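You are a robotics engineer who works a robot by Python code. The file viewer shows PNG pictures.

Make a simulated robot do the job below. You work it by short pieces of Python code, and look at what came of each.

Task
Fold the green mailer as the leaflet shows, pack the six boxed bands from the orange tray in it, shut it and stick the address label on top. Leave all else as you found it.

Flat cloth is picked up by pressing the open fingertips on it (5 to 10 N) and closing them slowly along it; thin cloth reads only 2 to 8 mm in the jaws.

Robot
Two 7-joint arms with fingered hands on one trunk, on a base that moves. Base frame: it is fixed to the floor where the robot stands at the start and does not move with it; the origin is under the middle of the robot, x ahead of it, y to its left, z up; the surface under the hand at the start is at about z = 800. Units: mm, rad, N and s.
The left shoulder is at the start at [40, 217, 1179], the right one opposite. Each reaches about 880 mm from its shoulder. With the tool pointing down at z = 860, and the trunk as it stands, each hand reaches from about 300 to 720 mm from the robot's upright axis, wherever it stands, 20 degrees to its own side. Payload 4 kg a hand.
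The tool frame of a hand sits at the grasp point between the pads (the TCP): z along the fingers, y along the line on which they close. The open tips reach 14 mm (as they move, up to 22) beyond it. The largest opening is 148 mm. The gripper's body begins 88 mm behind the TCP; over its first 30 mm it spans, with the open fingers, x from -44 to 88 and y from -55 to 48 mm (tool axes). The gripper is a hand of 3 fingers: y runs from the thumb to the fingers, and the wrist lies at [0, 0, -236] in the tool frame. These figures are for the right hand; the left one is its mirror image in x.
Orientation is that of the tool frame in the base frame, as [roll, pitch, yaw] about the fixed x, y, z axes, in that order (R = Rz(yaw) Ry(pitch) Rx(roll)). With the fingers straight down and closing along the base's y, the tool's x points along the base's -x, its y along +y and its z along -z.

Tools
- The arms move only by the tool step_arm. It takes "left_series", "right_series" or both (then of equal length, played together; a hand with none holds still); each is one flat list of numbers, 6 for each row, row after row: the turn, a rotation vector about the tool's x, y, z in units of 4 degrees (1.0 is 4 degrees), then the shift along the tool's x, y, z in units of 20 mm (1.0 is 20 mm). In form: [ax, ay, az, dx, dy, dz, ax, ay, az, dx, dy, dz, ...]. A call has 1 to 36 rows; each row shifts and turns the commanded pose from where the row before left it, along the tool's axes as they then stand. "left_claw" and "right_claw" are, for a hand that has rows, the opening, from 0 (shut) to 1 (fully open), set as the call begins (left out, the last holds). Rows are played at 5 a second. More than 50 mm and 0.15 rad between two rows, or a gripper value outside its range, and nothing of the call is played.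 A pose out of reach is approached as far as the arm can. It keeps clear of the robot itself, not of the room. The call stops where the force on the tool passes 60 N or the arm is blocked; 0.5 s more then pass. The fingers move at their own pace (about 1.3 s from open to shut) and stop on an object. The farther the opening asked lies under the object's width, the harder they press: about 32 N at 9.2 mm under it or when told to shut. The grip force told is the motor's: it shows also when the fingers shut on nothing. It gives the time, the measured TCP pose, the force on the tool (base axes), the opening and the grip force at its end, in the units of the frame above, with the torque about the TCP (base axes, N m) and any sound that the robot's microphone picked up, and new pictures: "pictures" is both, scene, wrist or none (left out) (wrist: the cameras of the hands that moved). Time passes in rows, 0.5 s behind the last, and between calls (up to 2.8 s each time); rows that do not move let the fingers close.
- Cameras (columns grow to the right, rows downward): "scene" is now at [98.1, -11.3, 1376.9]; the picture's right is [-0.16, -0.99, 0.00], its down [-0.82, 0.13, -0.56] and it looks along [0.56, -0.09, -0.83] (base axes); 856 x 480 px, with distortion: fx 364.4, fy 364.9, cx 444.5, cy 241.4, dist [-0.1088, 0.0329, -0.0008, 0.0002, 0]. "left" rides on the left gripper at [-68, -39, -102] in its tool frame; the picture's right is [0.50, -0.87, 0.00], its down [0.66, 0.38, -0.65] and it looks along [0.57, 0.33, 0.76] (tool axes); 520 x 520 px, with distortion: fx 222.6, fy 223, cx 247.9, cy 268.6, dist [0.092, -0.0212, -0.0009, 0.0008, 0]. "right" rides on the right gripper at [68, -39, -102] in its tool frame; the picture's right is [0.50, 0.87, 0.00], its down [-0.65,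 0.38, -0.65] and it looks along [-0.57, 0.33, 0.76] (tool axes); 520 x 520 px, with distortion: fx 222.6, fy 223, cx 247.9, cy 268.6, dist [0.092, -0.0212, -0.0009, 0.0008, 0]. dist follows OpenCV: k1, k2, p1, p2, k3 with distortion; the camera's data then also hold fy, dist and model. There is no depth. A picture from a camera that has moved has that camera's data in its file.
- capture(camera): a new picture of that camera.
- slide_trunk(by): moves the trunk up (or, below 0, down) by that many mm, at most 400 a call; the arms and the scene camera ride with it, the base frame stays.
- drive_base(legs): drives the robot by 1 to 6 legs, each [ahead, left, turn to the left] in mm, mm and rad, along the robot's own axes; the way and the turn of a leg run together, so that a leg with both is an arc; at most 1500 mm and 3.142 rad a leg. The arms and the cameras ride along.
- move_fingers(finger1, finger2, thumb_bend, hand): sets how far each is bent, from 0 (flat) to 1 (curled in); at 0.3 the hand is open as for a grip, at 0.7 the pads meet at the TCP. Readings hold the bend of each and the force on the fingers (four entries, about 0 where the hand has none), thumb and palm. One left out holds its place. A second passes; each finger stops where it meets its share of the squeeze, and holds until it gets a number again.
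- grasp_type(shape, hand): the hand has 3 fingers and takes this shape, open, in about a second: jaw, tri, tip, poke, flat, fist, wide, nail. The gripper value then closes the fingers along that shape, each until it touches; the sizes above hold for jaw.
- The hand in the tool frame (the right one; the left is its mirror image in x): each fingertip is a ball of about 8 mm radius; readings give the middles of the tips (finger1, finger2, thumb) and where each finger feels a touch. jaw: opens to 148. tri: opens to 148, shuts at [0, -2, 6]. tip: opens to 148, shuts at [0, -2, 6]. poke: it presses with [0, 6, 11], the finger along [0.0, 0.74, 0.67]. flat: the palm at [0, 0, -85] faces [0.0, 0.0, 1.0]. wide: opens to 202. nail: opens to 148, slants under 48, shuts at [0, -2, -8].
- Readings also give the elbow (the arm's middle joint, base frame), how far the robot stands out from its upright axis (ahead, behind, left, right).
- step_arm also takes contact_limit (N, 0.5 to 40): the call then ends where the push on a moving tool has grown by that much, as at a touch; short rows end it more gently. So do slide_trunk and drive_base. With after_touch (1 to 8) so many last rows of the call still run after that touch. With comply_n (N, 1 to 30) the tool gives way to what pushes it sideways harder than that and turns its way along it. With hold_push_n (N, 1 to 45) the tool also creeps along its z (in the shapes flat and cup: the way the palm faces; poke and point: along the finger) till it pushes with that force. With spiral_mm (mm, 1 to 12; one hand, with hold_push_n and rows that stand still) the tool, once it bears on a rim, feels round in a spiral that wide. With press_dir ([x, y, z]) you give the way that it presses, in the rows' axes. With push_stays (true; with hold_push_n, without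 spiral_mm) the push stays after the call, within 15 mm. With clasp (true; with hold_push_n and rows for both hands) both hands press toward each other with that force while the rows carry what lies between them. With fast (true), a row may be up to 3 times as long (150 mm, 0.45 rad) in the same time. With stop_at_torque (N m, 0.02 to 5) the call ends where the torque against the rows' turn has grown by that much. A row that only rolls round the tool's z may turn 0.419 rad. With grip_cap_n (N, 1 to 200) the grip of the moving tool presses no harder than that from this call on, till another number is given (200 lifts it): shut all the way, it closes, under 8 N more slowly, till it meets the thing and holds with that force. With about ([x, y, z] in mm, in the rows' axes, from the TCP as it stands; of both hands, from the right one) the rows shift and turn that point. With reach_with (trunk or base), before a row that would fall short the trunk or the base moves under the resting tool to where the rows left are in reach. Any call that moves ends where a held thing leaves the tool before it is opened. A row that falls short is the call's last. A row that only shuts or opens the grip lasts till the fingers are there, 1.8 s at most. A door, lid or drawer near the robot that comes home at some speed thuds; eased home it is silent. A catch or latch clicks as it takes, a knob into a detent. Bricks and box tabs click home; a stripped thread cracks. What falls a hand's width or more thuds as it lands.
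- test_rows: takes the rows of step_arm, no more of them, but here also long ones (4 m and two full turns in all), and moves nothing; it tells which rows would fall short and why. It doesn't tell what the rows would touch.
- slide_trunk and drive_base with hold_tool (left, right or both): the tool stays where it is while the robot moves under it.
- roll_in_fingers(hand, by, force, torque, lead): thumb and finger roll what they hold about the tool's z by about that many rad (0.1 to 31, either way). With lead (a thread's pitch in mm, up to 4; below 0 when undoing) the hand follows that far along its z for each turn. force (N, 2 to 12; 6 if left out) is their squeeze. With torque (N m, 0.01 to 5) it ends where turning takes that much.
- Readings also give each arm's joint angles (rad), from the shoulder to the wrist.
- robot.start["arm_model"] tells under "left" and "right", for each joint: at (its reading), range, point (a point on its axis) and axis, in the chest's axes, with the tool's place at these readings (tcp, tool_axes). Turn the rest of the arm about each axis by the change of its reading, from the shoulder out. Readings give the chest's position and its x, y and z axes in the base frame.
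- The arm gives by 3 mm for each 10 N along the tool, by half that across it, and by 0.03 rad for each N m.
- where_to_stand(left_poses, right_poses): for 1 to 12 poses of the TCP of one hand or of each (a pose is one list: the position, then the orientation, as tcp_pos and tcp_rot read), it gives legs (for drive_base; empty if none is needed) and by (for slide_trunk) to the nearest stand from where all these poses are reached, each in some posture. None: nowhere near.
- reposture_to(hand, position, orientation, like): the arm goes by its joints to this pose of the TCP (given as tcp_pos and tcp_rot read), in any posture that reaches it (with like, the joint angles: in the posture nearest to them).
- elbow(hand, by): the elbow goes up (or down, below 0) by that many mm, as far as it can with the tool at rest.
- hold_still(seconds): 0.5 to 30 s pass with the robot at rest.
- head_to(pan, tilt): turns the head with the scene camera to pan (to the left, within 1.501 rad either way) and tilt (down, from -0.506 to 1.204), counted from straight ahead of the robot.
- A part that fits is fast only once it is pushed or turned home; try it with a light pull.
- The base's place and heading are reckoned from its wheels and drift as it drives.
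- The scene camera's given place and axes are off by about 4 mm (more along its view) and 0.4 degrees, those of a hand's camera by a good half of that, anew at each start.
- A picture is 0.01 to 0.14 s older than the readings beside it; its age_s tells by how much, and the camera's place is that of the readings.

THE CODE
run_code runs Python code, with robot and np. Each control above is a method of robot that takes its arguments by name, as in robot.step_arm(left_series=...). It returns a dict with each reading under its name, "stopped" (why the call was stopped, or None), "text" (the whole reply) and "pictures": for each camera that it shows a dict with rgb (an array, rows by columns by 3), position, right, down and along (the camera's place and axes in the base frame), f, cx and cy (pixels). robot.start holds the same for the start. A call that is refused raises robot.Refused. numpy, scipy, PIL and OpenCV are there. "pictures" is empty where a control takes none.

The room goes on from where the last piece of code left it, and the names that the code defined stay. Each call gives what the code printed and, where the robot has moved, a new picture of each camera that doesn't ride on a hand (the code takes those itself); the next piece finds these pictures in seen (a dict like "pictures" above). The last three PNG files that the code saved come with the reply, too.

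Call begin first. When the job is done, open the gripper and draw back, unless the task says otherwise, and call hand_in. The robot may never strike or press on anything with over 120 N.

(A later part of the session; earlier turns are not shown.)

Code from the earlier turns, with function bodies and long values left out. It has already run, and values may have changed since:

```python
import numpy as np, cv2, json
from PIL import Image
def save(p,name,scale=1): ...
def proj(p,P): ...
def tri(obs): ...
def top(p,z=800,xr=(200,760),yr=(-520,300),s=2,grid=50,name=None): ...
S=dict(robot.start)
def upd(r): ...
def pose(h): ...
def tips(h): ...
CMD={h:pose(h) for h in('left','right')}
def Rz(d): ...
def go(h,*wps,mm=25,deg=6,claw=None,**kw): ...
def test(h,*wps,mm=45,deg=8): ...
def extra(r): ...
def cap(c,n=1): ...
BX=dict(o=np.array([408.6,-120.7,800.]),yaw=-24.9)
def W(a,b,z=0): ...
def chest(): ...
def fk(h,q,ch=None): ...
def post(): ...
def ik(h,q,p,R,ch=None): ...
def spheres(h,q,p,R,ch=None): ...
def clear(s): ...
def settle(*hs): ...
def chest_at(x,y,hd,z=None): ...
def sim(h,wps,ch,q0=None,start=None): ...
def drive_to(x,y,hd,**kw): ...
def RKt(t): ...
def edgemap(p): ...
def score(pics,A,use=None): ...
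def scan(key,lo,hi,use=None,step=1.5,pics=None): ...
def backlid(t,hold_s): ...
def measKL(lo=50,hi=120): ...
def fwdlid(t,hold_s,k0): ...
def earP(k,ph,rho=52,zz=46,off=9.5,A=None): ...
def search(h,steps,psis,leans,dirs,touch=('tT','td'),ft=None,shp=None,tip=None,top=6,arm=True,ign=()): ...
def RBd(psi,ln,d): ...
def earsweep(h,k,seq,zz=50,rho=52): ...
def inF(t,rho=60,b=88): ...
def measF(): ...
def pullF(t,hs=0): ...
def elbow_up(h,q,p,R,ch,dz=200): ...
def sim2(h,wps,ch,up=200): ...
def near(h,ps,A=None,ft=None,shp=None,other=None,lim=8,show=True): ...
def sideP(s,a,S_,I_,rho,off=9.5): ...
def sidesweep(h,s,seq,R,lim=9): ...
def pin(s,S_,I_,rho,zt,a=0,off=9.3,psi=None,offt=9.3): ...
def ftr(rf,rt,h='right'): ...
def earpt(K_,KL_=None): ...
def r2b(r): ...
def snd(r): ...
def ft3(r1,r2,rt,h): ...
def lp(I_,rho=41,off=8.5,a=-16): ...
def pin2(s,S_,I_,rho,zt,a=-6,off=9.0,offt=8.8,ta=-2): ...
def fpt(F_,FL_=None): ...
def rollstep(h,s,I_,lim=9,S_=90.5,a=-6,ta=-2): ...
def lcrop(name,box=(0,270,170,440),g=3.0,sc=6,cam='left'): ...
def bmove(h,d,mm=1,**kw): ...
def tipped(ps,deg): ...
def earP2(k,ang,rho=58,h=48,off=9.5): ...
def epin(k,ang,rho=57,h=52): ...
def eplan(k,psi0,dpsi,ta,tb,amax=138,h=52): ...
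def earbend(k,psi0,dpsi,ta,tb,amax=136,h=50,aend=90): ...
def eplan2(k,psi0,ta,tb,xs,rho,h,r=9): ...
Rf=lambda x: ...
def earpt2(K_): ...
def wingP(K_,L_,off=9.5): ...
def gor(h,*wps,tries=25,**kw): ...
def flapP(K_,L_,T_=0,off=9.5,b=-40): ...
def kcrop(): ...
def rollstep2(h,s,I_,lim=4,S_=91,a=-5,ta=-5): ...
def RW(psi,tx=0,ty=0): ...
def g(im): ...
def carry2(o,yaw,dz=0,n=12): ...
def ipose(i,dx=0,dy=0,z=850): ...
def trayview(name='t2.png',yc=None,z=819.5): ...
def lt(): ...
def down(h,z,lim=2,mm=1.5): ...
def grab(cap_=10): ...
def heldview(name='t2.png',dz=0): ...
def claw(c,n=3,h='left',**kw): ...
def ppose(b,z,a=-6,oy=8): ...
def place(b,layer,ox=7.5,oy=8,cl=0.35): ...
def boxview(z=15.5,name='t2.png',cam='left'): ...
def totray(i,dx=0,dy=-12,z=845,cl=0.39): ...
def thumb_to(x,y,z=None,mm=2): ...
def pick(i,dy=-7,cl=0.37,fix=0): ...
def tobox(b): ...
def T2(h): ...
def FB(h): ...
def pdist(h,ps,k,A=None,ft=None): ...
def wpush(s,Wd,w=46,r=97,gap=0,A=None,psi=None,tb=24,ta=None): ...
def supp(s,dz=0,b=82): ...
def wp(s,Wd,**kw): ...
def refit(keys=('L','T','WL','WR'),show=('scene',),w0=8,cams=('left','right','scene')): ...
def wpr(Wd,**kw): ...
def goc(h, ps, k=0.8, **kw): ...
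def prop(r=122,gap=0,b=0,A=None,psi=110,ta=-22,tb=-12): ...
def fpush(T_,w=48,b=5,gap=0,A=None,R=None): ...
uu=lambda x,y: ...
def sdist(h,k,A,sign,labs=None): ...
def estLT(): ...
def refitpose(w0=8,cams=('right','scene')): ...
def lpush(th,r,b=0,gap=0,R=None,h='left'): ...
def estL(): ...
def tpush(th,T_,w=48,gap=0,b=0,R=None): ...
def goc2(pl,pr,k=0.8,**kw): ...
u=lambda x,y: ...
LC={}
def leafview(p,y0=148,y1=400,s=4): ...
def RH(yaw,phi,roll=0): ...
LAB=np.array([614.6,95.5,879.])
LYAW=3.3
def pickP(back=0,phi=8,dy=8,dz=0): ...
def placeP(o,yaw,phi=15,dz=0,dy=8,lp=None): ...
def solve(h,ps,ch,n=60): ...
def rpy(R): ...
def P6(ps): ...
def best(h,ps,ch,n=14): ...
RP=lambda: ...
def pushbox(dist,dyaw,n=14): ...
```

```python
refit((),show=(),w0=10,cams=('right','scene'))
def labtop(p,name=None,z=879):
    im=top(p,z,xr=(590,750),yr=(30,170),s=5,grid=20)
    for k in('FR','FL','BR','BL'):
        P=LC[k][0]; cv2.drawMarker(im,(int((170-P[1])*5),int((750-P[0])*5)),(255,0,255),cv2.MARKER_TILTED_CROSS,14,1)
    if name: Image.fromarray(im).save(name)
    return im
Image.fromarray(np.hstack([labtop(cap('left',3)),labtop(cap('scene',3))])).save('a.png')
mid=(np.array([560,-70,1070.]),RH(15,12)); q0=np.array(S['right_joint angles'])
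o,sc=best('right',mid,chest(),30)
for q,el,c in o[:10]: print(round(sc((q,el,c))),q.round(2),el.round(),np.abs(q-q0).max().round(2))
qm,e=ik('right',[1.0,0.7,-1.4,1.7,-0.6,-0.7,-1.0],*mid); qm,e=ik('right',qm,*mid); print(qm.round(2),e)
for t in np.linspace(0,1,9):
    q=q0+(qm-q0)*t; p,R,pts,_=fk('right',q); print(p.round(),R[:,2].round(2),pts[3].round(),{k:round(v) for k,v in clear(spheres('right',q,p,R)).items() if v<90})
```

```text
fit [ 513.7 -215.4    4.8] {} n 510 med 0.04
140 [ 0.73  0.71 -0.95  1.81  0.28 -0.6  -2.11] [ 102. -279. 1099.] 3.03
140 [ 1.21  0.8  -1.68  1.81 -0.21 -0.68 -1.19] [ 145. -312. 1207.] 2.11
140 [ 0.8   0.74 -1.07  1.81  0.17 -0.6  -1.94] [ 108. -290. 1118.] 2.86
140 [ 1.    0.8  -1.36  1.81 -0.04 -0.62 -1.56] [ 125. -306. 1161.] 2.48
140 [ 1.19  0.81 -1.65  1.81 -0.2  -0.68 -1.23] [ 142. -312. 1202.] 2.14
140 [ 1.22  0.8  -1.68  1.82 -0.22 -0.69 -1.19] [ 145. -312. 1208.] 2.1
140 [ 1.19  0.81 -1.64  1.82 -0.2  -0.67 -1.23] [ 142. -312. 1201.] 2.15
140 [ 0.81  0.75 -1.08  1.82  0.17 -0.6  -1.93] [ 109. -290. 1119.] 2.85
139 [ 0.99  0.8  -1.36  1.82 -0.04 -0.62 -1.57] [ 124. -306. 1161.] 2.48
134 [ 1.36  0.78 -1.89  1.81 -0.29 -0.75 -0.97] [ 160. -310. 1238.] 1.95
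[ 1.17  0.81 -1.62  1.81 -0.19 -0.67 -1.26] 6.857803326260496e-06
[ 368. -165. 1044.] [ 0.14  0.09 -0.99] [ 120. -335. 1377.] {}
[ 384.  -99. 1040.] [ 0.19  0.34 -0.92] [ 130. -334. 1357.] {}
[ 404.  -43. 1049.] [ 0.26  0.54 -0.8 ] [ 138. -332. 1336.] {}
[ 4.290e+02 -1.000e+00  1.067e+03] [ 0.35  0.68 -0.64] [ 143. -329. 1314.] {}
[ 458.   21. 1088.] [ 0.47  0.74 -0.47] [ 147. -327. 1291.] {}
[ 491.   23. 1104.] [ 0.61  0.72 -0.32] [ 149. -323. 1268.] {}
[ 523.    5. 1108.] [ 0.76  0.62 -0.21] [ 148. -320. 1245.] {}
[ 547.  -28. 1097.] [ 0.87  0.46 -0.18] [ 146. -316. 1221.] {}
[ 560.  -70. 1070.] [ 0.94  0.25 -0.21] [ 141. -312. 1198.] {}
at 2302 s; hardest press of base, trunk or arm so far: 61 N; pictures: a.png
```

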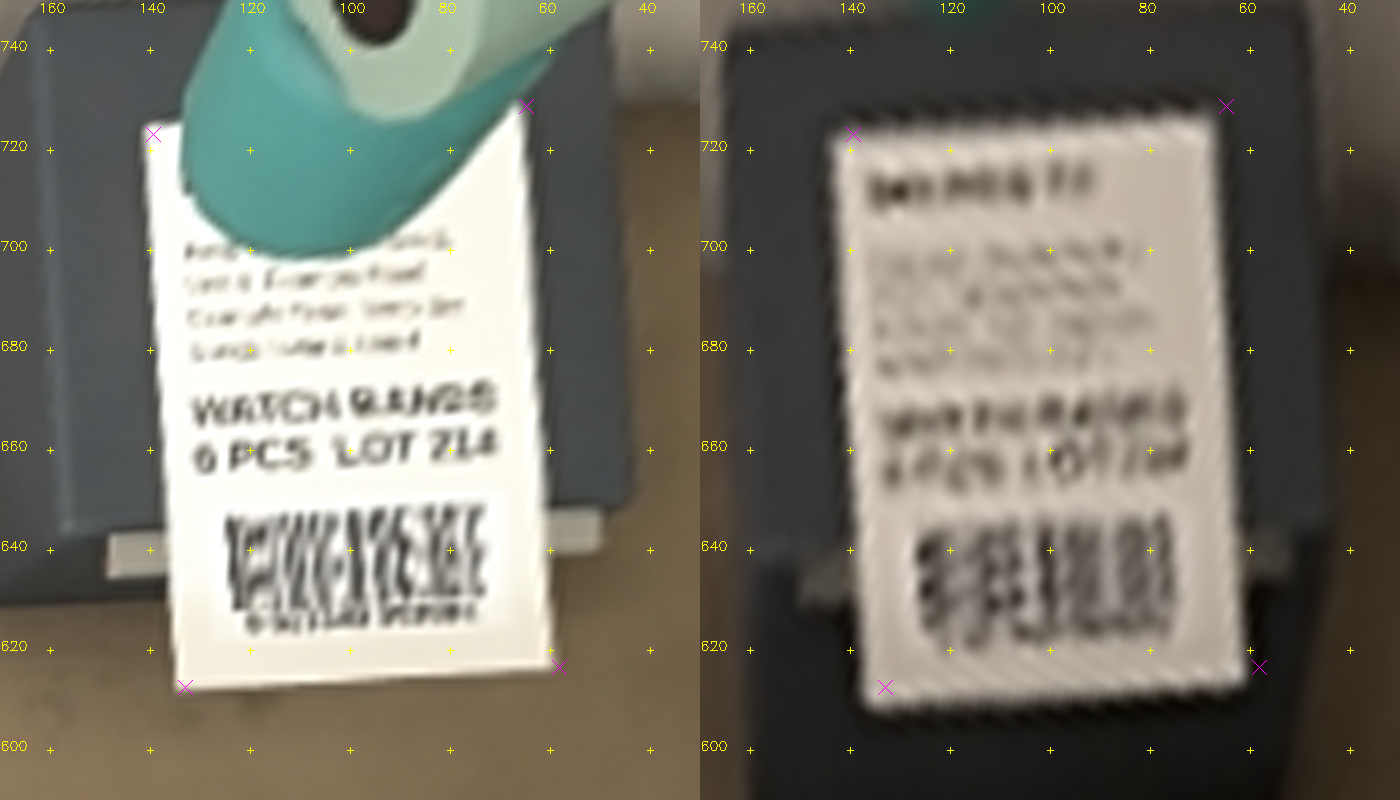

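```python
LAB=LAB+[0,2,0]
gor('left',(np.array([610,290,1060.]),RW(120,-6,6)),mm=20,claw=0.9,quiet=True)
r=upd(robot.reposture_to(hand='right',position=[float(x) for x in mid[0]],orientation=rpy(mid[1]),like=[float(x) for x in qm])); extra(r); settle(); post()
ch=chest(); ch=(ch[0]+[0,0,-140],ch[1])
print(sim('left',[CMD['left']],ch)[0],fk('left',sim('left',[CMD['left']],ch)[1],ch)[2][3].round())
wr=[(np.array([560,20,990.]),RH(14,10)),pickP(60,dz=20),pickP(50),pickP(0)]
o,q=sim('right',wr,ch); print(o,q.round(2),fk('right',q,ch)[2][3].round())
```

```text
left [610.2, 291.8, 1060.8] elb [386.0, 517.3, 1305.0] [1.567, 0.602, -1.6, 1.288, -2.086, 1.667, 0.913]
right [560.6, -69.7, 1069.0] elb [135.9, -312.9, 1197.6] [1.169, 0.82, -1.613, 1.84, -0.19, -0.674, -1.262]
[695.0, 276.0, 467.0, 531.0] [-476.0, 30.0] [-47.6, 198.9, -0.212]
{'ik': (47, 0)} [ 380.  499. 1248.]
{'leaf': (33, 8), 'disp': (50, 10), 'table': (40, 8), 'ik': (50, 10)} [ 1.09  0.31 -1.67  1.49 -0.24 -1.   -1.07] [ 237. -166.  997.]
at 2309 s; hardest press of base, trunk or arm so far: 61 N; pictures: scene
```

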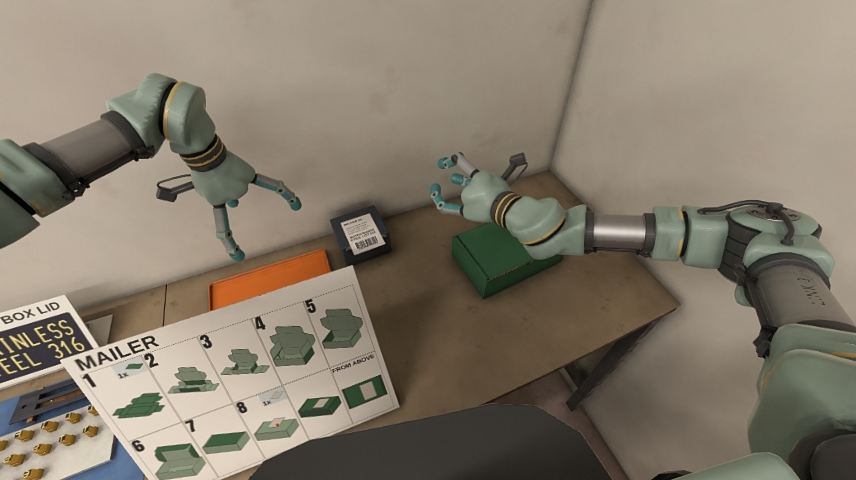

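```python
r=upd(robot.slide_trunk(by=-140,hold_tool='both')); extra(r); settle(); post()
PK=dict(phi=8,dy=11)
wr=[(np.array([545,10,1000.]),RH(15,10)),pickP(65,dz=45,**PK)]
test('right',*wr,pickP(55,**PK),pickP(0,**PK))
gor('right',*wr,mm=12,claw=0.3); post(); save(cap('right',2),'r.png',1.8); save(cap('left',2),'l.png',1.8)
```

```text
left [609.9, 292.0, 1059.8] elb [378.5, 500.9, 1246.5] [1.826, 0.562, -1.616, 1.194, -2.04, 1.93, 0.744]
right [558.7, -69.5, 1070.5] elb [139.2, -328.2, 1160.4] [1.564, 0.876, -1.712, 1.997, 0.293, -0.749, -1.431]
[695.0, 276.0, 454.0, 547.0] [-336.0, 170.0] [-47.6, 198.9, -0.212]
TEST 10 every row is in reach
right fingertips at the last pose, as now bent (base frame): [[630.0, 74.0, 862.0], [618.0, 119.0, 862.0], [629.0, 98.0, 902.0]]
r t=2316.7 p=[554.7  93.7 919.8] err=[ 1.2  0.9 -2.1] 0.2deg F=[-0.3, 0.1, -0.7] ff=[0.0, 0.0, 0.0, 0.0, 0.0, 0.0] w=42.6 elb=[207.4, -215.7, 1002.9]
left [609.5, 291.7, 1059.3] elb [376.4, 503.7, 1247.3] [1.824, 0.562, -1.614, 1.196, -2.04, 1.93, 0.744]
right [554.7, 93.7, 919.8] elb [207.4, -215.7, 1002.9] [1.082, 0.459, -1.627, 1.861, -0.108, -1.145, -1.199]
[695.0, 276.0, 455.0, 411.0] [-336.0, 170.0] [-47.6, 198.9, -0.212]
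at 2317 s; hardest press of base, trunk or arm so far: 61 N; pictures: scene, r.png, l.png
```

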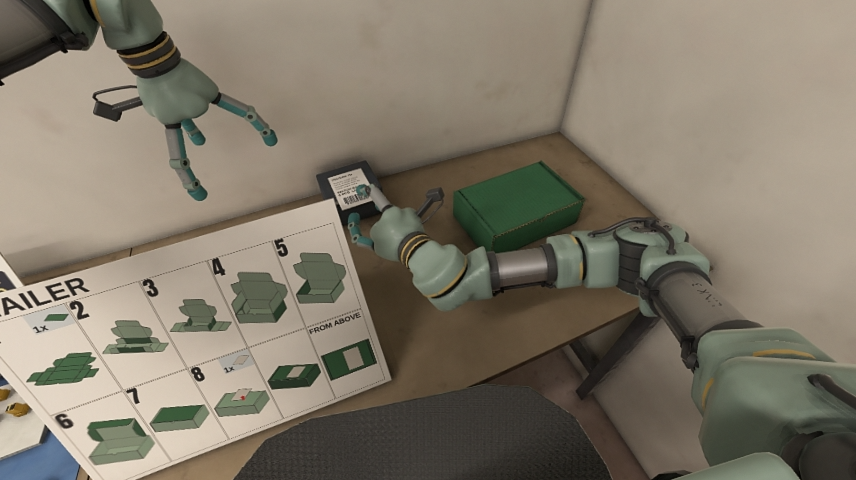

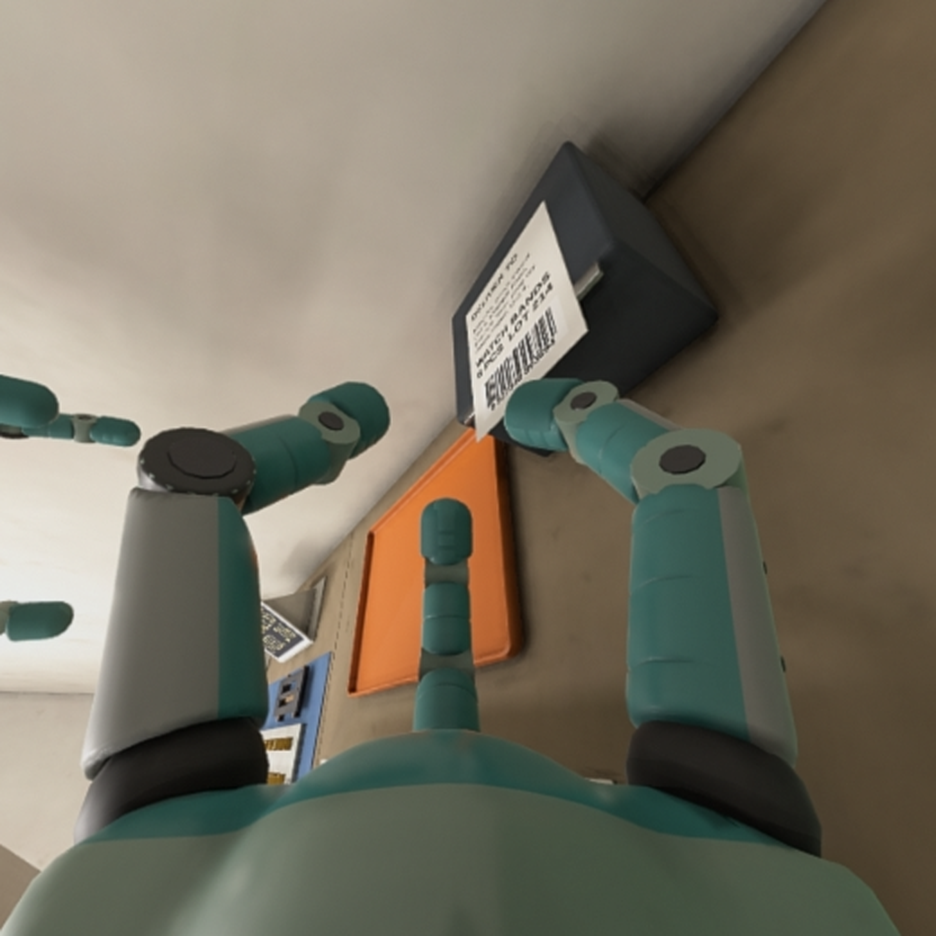

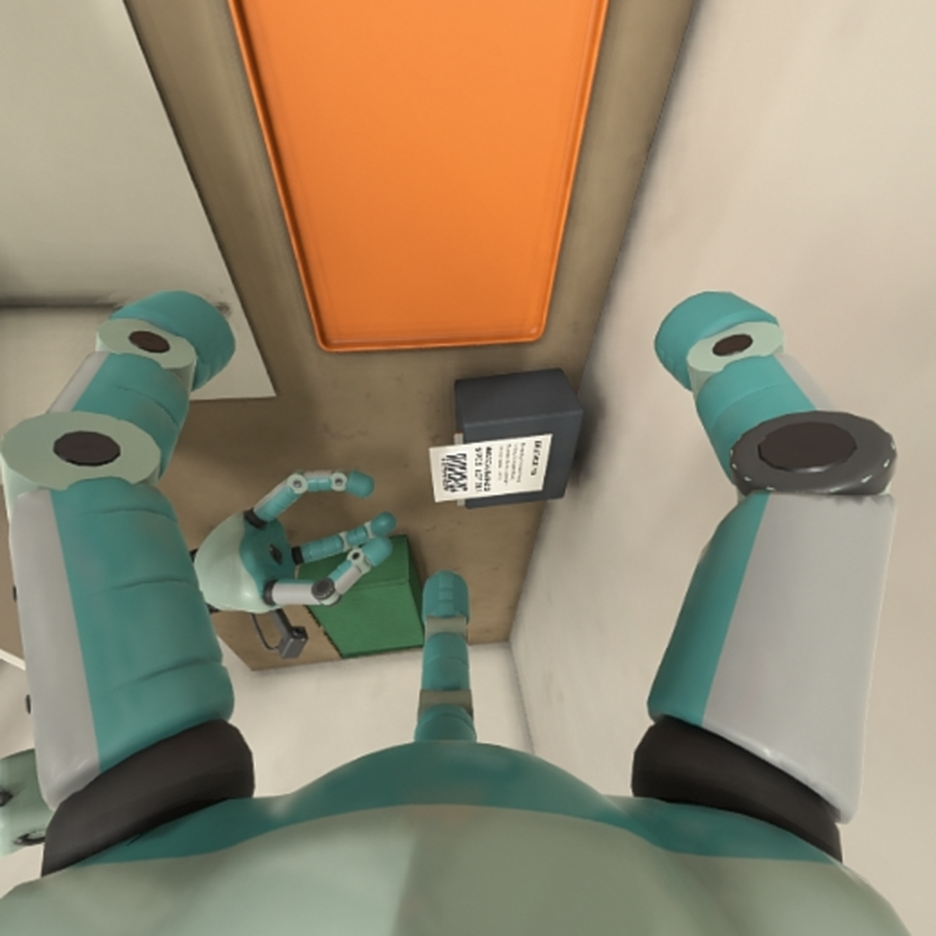

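```python
E=[cap('right',3)]
gor('right',pickP(50,**PK),mm=6,claw=0.22,quiet=True,contact_limit=3); goc('right',pickP(30,**PK),mm=4,contact_limit=2); post(); print(tips('right').round(1))
E.append(cap('right',3))
def mark(p,name,pts,box=(0,0,520,520),sc=2,g=1):
    im=cv2.resize(np.clip(p['rgb'][box[1]:box[3],box[0]:box[2]]*g,0,255).astype(np.uint8),None,fx=sc,fy=sc,interpolation=cv2.INTER_CUBIC)
    for uv in proj(p,pts): cv2.drawMarker(im,tuple(int(round(x)) for x in (uv-box[:2]+.5)*sc-.5),(255,0,255),cv2.MARKER_TILTED_CROSS,10,1)
    if name: Image.fromarray(im).save(name)
    return im
CP=np.array([LC[k][0]+[0,2,0] for k in('FR','FL','BR','BL','barR','barL')])
mark(E[0],'a.png',CP,box=(220,60,420,280),sc=4); mark(E[1],'b.png',CP,box=(150,50,400,300),sc=4); mark(cap('left',3),'l.png',CP,box=(150,200,340,350),sc=5);
```

```text
left [609.5, 291.7, 1059.3] elb [380.6, 502.2, 1245.7] [1.827, 0.56, -1.616, 1.194, -2.039, 1.932, 0.742]
right [588.8, 95.3, 876.6] elb [218.0, -192.4, 991.0] [1.058, 0.387, -1.658, 1.634, -0.258, -1.0, -1.112]
[695.0, 276.0, 455.0, 391.0] [-336.0, 170.0] [-47.6, 198.9, -0.212]
[[597.4  76.1 864.1]
 [587.6 117.  864. ]
 [597.5  97.7 899.4]]
at 2321 s; hardest press of base, trunk or arm so far: 61 N; pictures: scene, a.png, b.png, l.png
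```

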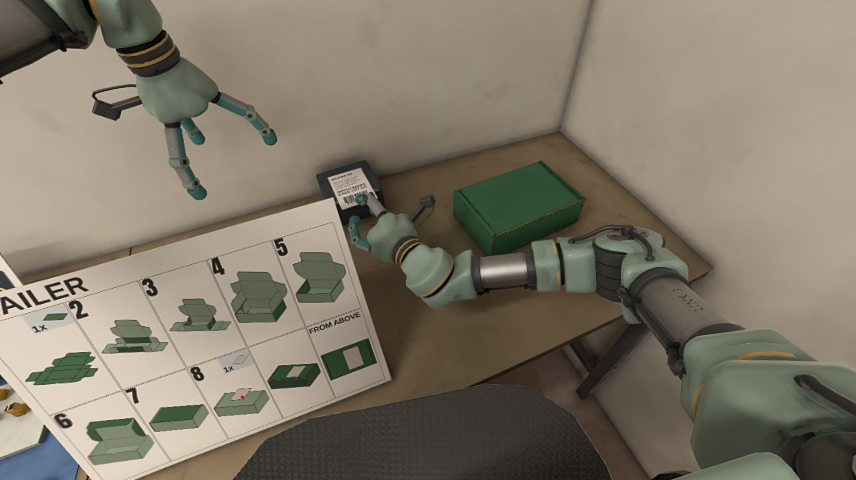

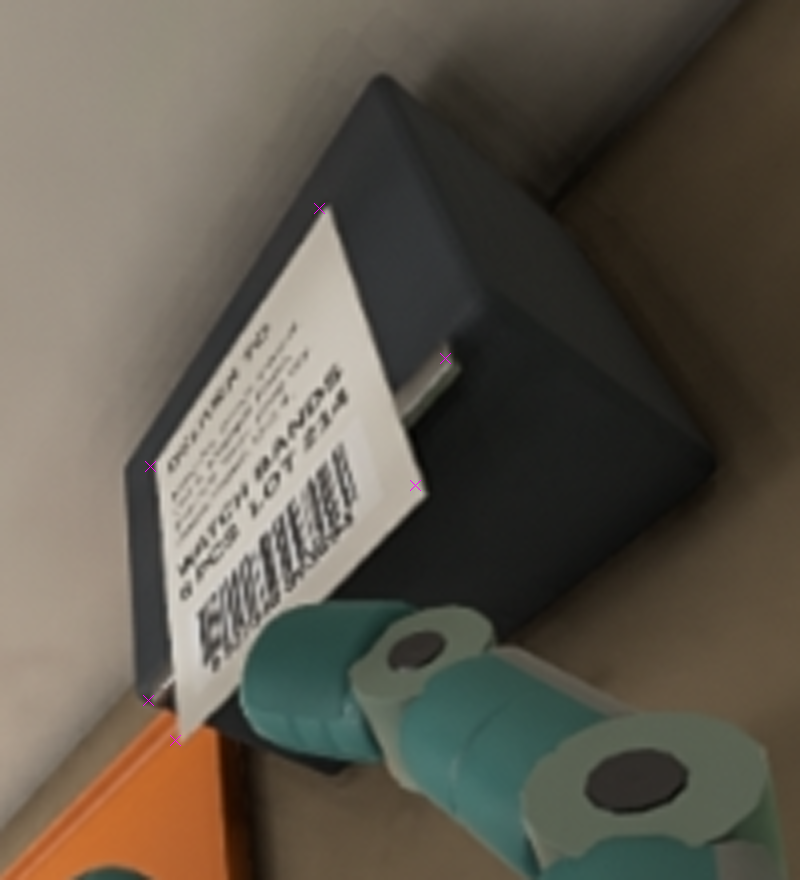

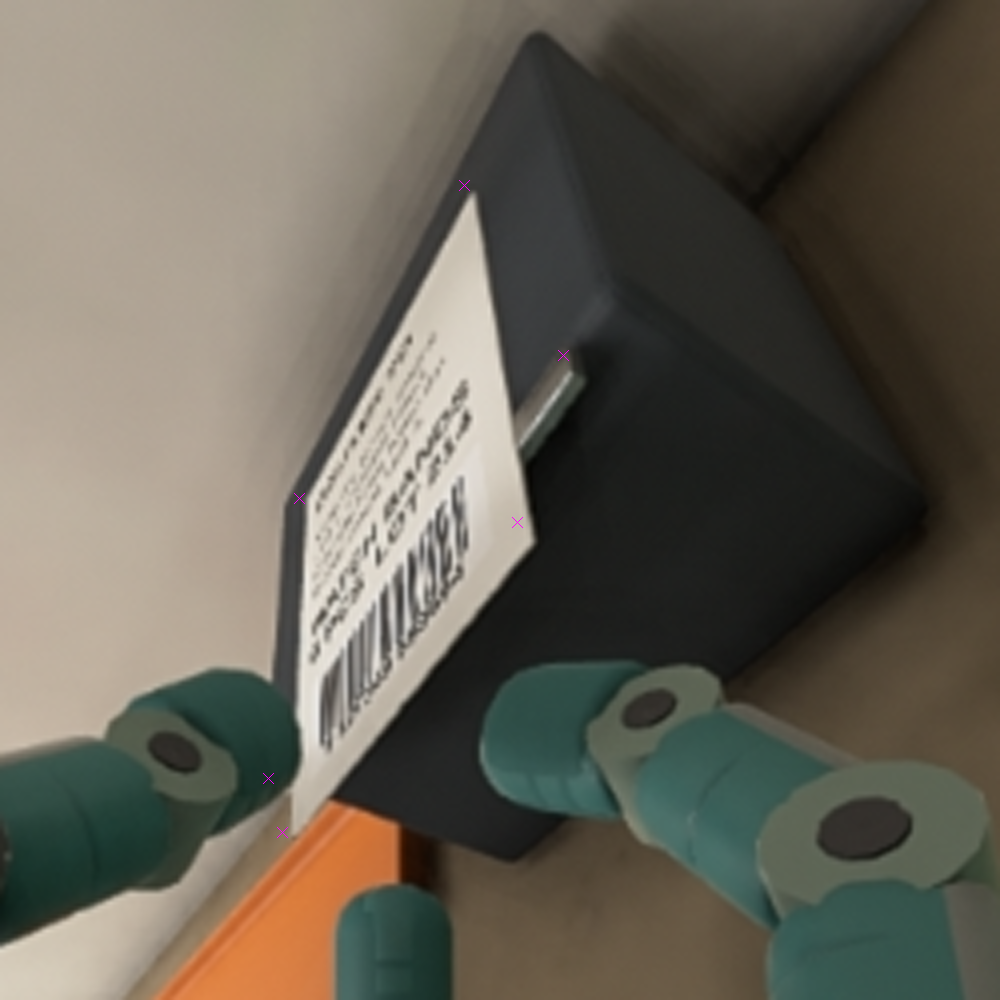

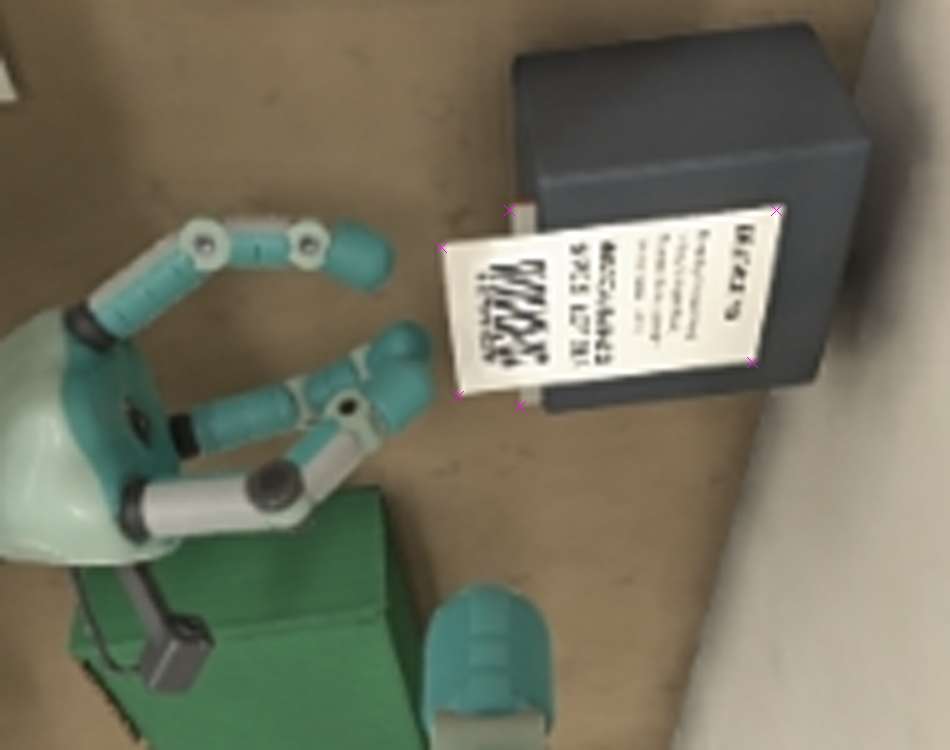

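```python
pl=cap('left',3); U=lambda x,y,o,s:(np.array([x,y])+.5)/s-.5+o
fr=tri([(E[0],U(427,494,(220,60),4)),(E[1],U(536,545,(150,50),4)),(pl,U(458,396,(150,200),5))]); fl=tri([(E[0],U(180,742,(220,60),4)),(E[1],U(293,838,(150,50),4)),(pl,U(444,244,(150,200),5))]); print(fr,fl)
LAB=(fr[0]+fl[0])/2; print(LAB)
goc('right',pickP(18,**PK),mm=2,contact_limit=1.5); r=goc('right',pickP(0.5,**PK),mm=1.5,contact_limit=1.5); print(r['stopped'],tips('right').round(1),S['right_ft_force'])
mark(cap('right',3),'b.png',CP[:1],box=(150,80,400,330),sc=4); mark(cap('left',3),'l.png',CP[:1],box=(150,200,340,350),sc=5);
```

```text
(array([615.62887462,  59.59527821, 876.86468584]), [array([ 0. , -0.2]), array([-0.7, -3.3]), array([-0.6, -0.7])]) (array([613.02356933, 135.09781145, 876.4667023 ]), [array([ 0.3, -0. ]), array([-0.6, -1.2]), array([-0.5, -0.4])])
[614.32622198  97.34654483 876.66569407]
None [[624.9  77.6 863.4]
 [615.1 118.5 863.3]
 [625.   99.2 898.7]] [0.0, 0.5, 0.7]
at 2325 s; hardest press of base, trunk or arm so far: 61 N; pictures: scene, b.png, l.png
```

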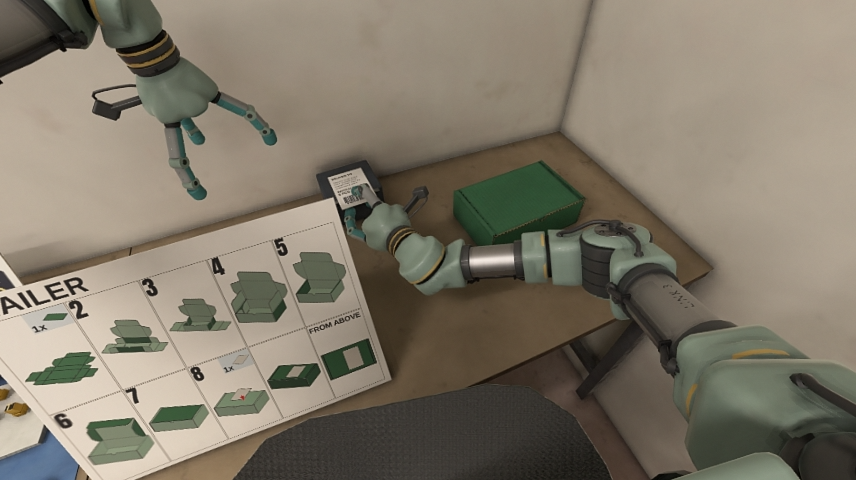

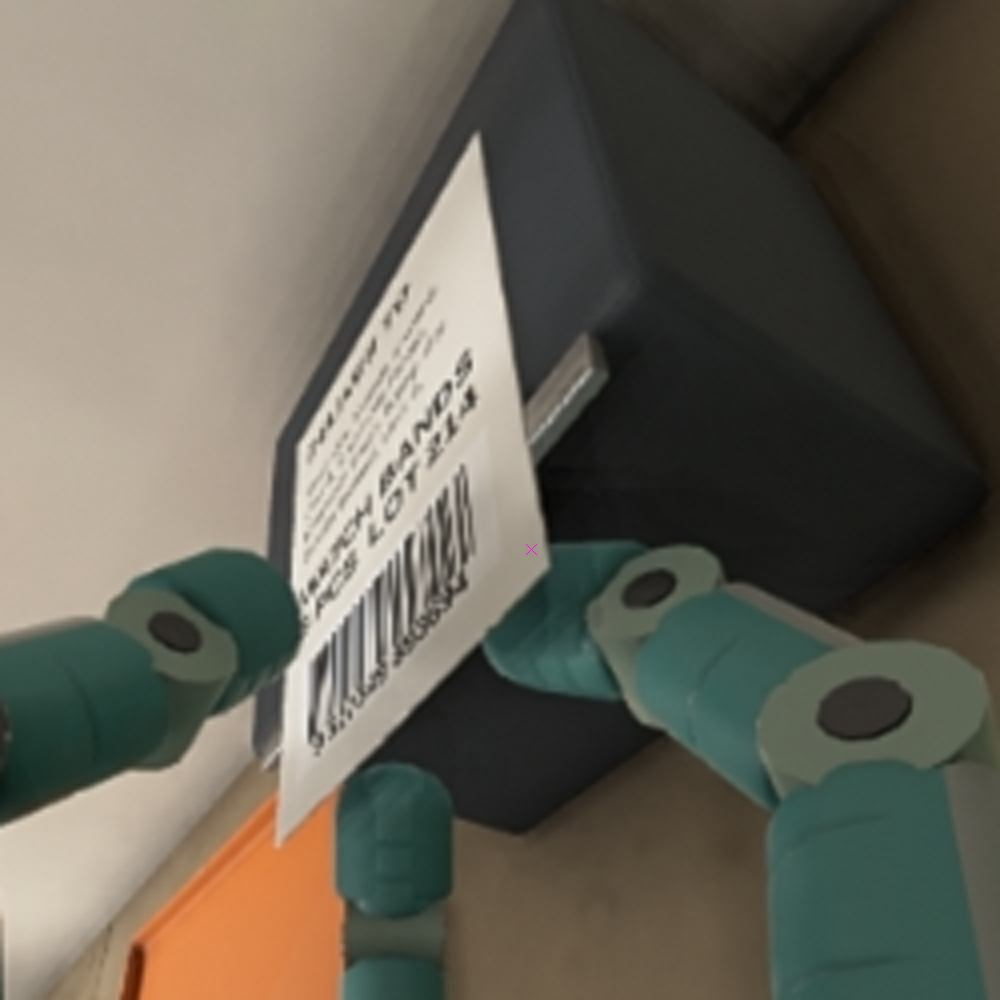

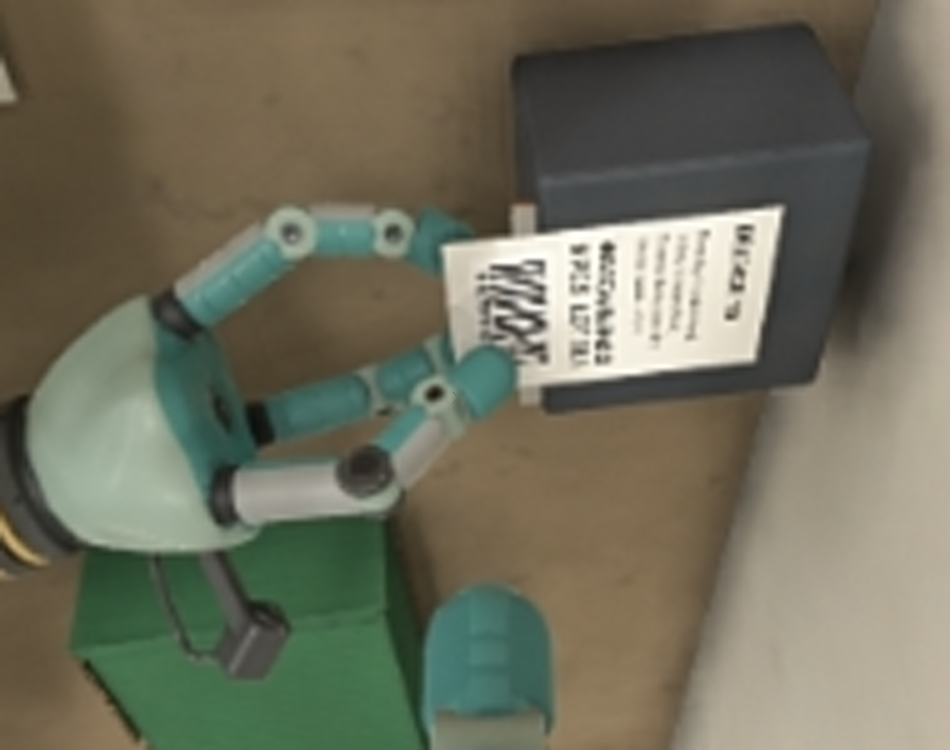

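```python
claw(0.15,3,'right',grip_cap_n=12); print(tips('right').round(1))
r=gor('right',CMD['right'][0]+Rz(LYAW)@[3.5,0,0],mm=1,contact_limit=1.5,quiet=True); print(r['stopped'],tips('right').round(1))
r=claw(0,7,'right',grip_cap_n=12); print(snd(r),tips('right').round(1),S['right_finger forces'],S['right_ft_force'],S['right_fingertips'],S['right_grip_width'])
mark(cap('right',3),'b.png',CP[:1],box=(150,80,400,330),sc=4); mark(cap('left',3),'l.png',CP[:1],box=(150,200,340,350),sc=5);
```

```text
[[623.7  81.4 865.4]
 [615.4 113.4 866.4]
 [624.7  99.2 893.7]]
None [[629.8  81.1 864.6]
 [622.4 112.4 865.9]
 [630.8  98.9 892.9]]
[] [[628.8  91.6 870.2]
 [625.9 102.4 869.9]
 [627.8  97.1 882.5]] [0.0, 0.0, 0.0, 0.0, 12.1, 0.0] [0.2, 1.6, 0.4] [[6.3, 4.2, 5.9], [-4.9, 4.5, 5.8], [0.7, -8.0, 4.5]] 0.0
at 2330 s; hardest press of base, trunk or arm so far: 61 N; pictures: scene, b.png, l.png
```

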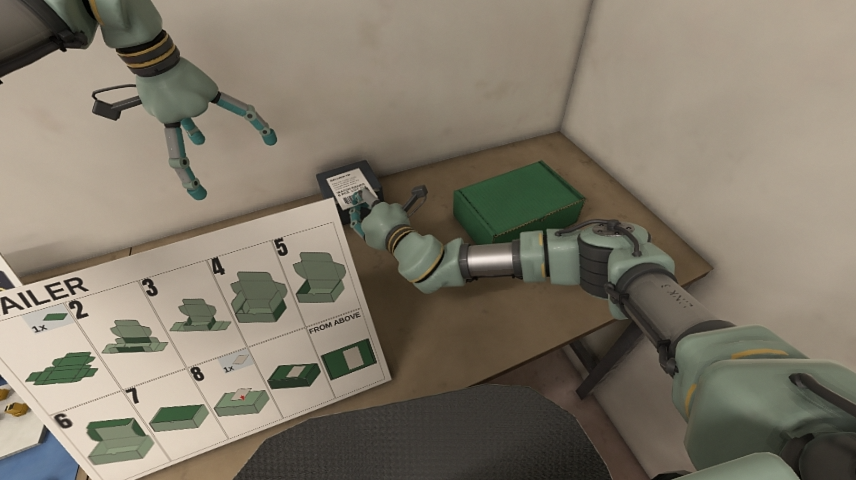

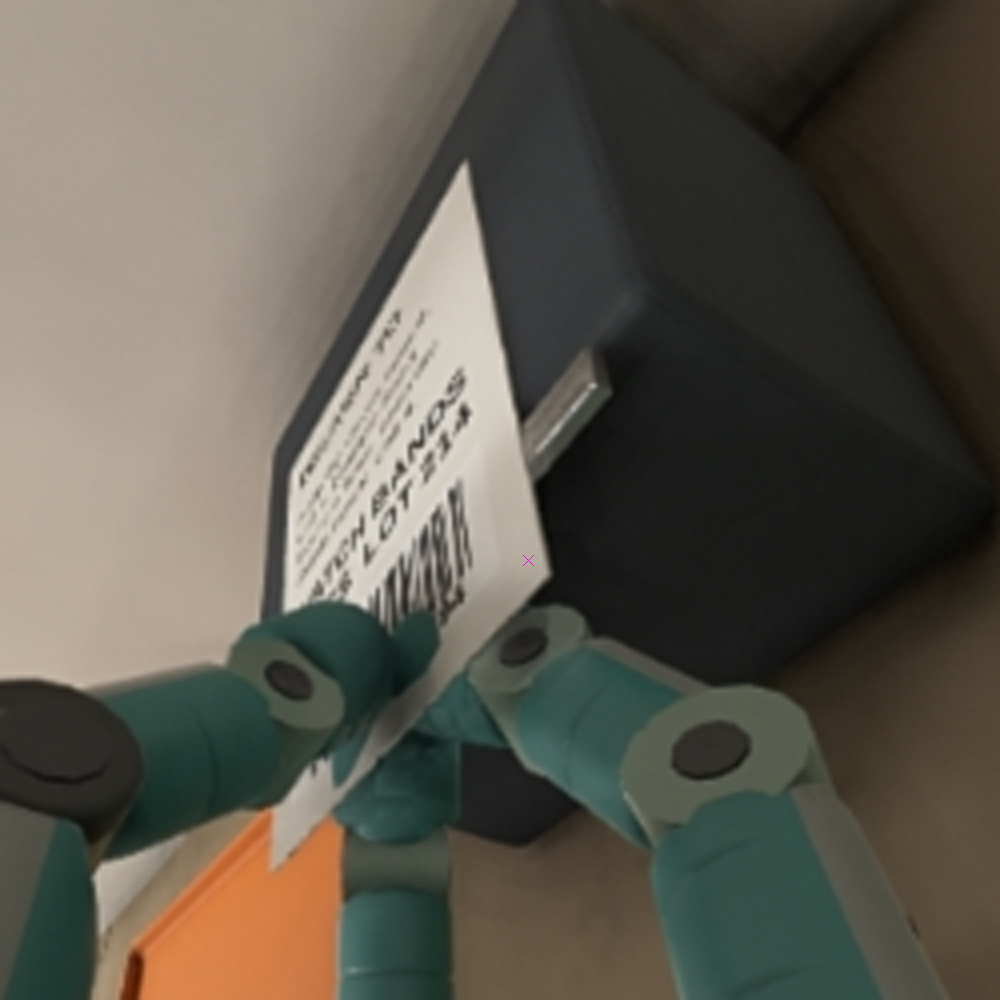

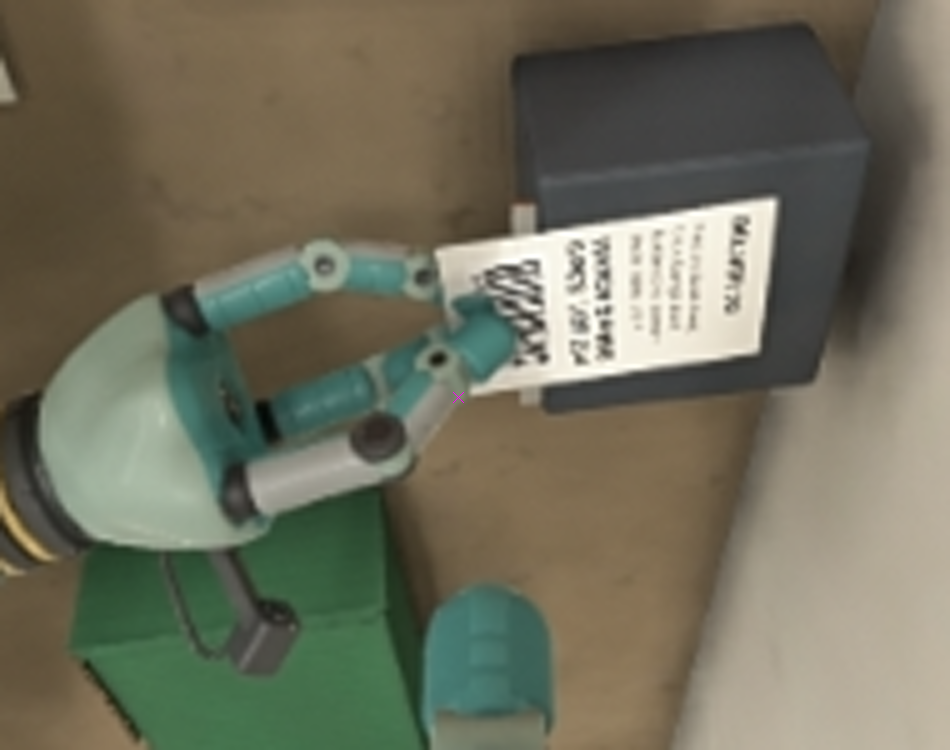

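```python
r=go('right',CMD['right'][0]+[-3,0,6],mm=1,quiet=True,contact_limit=6); print(r['stopped'],S['right_ft_force'],S['right_finger forces'],snd(r))
a=mark(cap('right',2),None,CP[:1],box=(150,80,400,330),sc=2)
r=go('right',CMD['right'][0]+[-25,-2,14],mm=2,quiet=True,contact_limit=6); print(r['stopped'],S['right_ft_force'],S['right_finger forces'],snd(r))
b=mark(cap('right',2),None,CP[:1],box=(150,80,400,330),sc=2); Image.fromarray(np.hstack([a,b])).save('b.png')
mark(cap('left',3),'l.png',CP[:1],box=(150,200,340,350),sc=5);
```

```text
None [-0.7, 0.3, -0.3] [0.0, 0.0, 0.1, 0.0, 11.9, 0.0] []
None [0.3, -0.6, -0.7] [0.1, 0.0, 0.1, 0.0, 11.9, 0.1] []
at 2335 s; hardest press of base, trunk or arm so far: 61 N; pictures: scene, b.png, l.png
```

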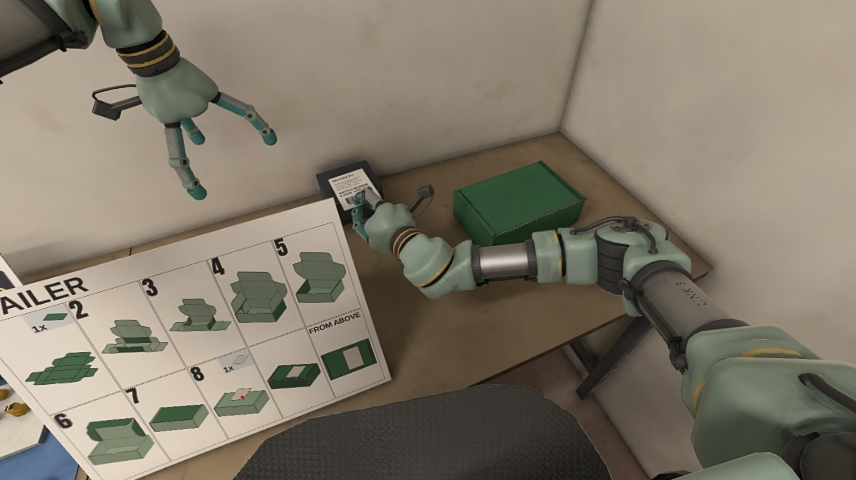

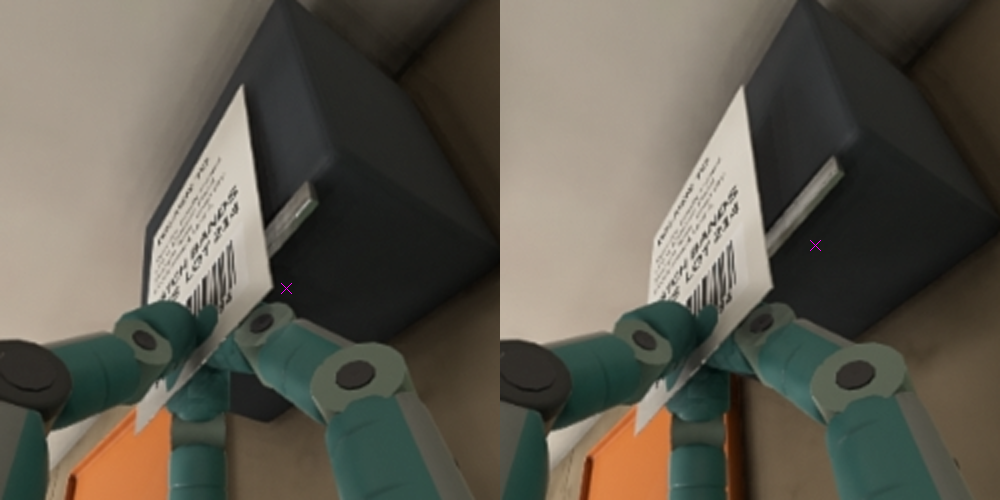

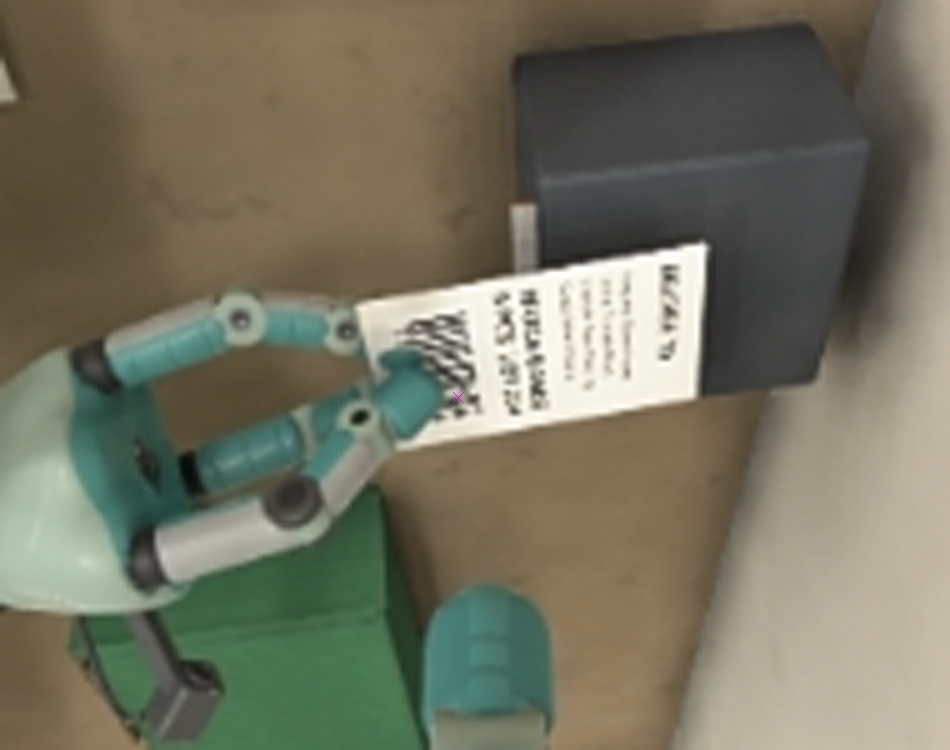

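```python
pl=cap('left',2); pr=cap('right',2); ps_=cap('scene',2)
save(pl,'l.png',2); save(pr,'r.png',2); save(ps_,'s.png',1.5)
post(); print(pose('right')); print(tips('right')); print(S['text'][:1500])
```

```text
left [609.5, 291.8, 1059.2] elb [380.6, 502.2, 1245.7] [1.827, 0.562, -1.616, 1.194, -2.039, 1.932, 0.742]
right [593.4, 94.9, 895.9] elb [220.9, -192.5, 1000.7] [1.091, 0.393, -1.644, 1.66, -0.201, -1.007, -1.148]
[695.0, 276.0, 455.0, 391.0] [-336.0, 170.0] [-47.6, 198.9, -0.212]
(array([593.4,  94.9, 895.9]), array([[ 2.49144043e-01, -1.38214418e-01,  9.58553087e-01],
       [-9.68466440e-01, -3.55565227e-02,  2.46593770e-01],
       [-5.55111512e-17, -9.89763865e-01, -1.42714722e-01]]))
[[600.04457012  90.10422728 890.90097491]
 [597.11683721 100.91572507 890.61831722]
 [598.99360507  95.61619764 903.17589467]]
t: 2335.2
left_tcp_pos: [609.5, 291.8, 1059.2]
left_tcp_rot: [-3.105, -0.14, -1.053]
left_ft_force: [0.2, -0.1, -0.6]
left_wrist_torque: [-0.02, 0.02, 0.0]
left_grip_width: 133.4
left_finger_force: 0.1
left_shape: jaw
left_bend: [0.34, 0.34, 0.34]
left_finger forces: [0.0, 0.1, 0.0, 0.0, 0.0, 0.0]
left_fingertips: [[-65.2, 36.8, 5.4], [65.1, 37.4, 6.1], [0.6, -74.9, 6.0]]
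left_joint angles: [1.827, 0.562, -1.616, 1.194, -2.039, 1.932, 0.742]
left_elbow: [380.6, 502.2, 1245.7]
right_tcp_pos: [593.4, 94.9, 895.9]
right_tcp_rot: [-1.714, 0.0, -1.319]
right_ft_force: [0.3, -0.6, -0.7]
right_wrist_torque: [0.02, -0.04, 0.03]
right_grip_width: 0.0
right_finger_force: 11.4
right_shape: jaw
right_bend: [0.7, 0.71, 0.7]
right_finger forces: [0.1, 0.0, 0.1, 0.0, 11.9, 0.1]
right_fingertips: [[6.3, 4.2, 5.9], [-4.9, 4.5, 5.8], [0.7, -8.0, 4.5]]
right_touch: [-, -, [-0.3, -3.8, 6.6]]
right_joint angles: [1.091, 0.393, -1.644, 1.66, -0.201, -1.007, -1.148]
right_elbow: [220.9, -192.5, 1000.7]
right joints allow a turn about the tool's z of: [3.142, -2.793]
trunk travel left (down, up): [-336.0, 170.0]
robot x, y, heading: [-47.6, 198.9, -0.212]
stands out: [695.0, 276.0, 455.0, 391.0]
chest position: [-44.8, 199.0, 1164.4]
chest axes: [[0.9783, -0.2072, -0.0051], [0.2072, 0.9783, -0.0006], [0.0051, -0.0005, 1.0]]
head pan, tilt: [-0.202, 0.848]
hardest press of base, trunk or arm so far: 61 N
stops so far: 4
at 2335 s; hardest press of base, trunk or arm so far: 61 N; pictures: l.png, r.png, s.png
```

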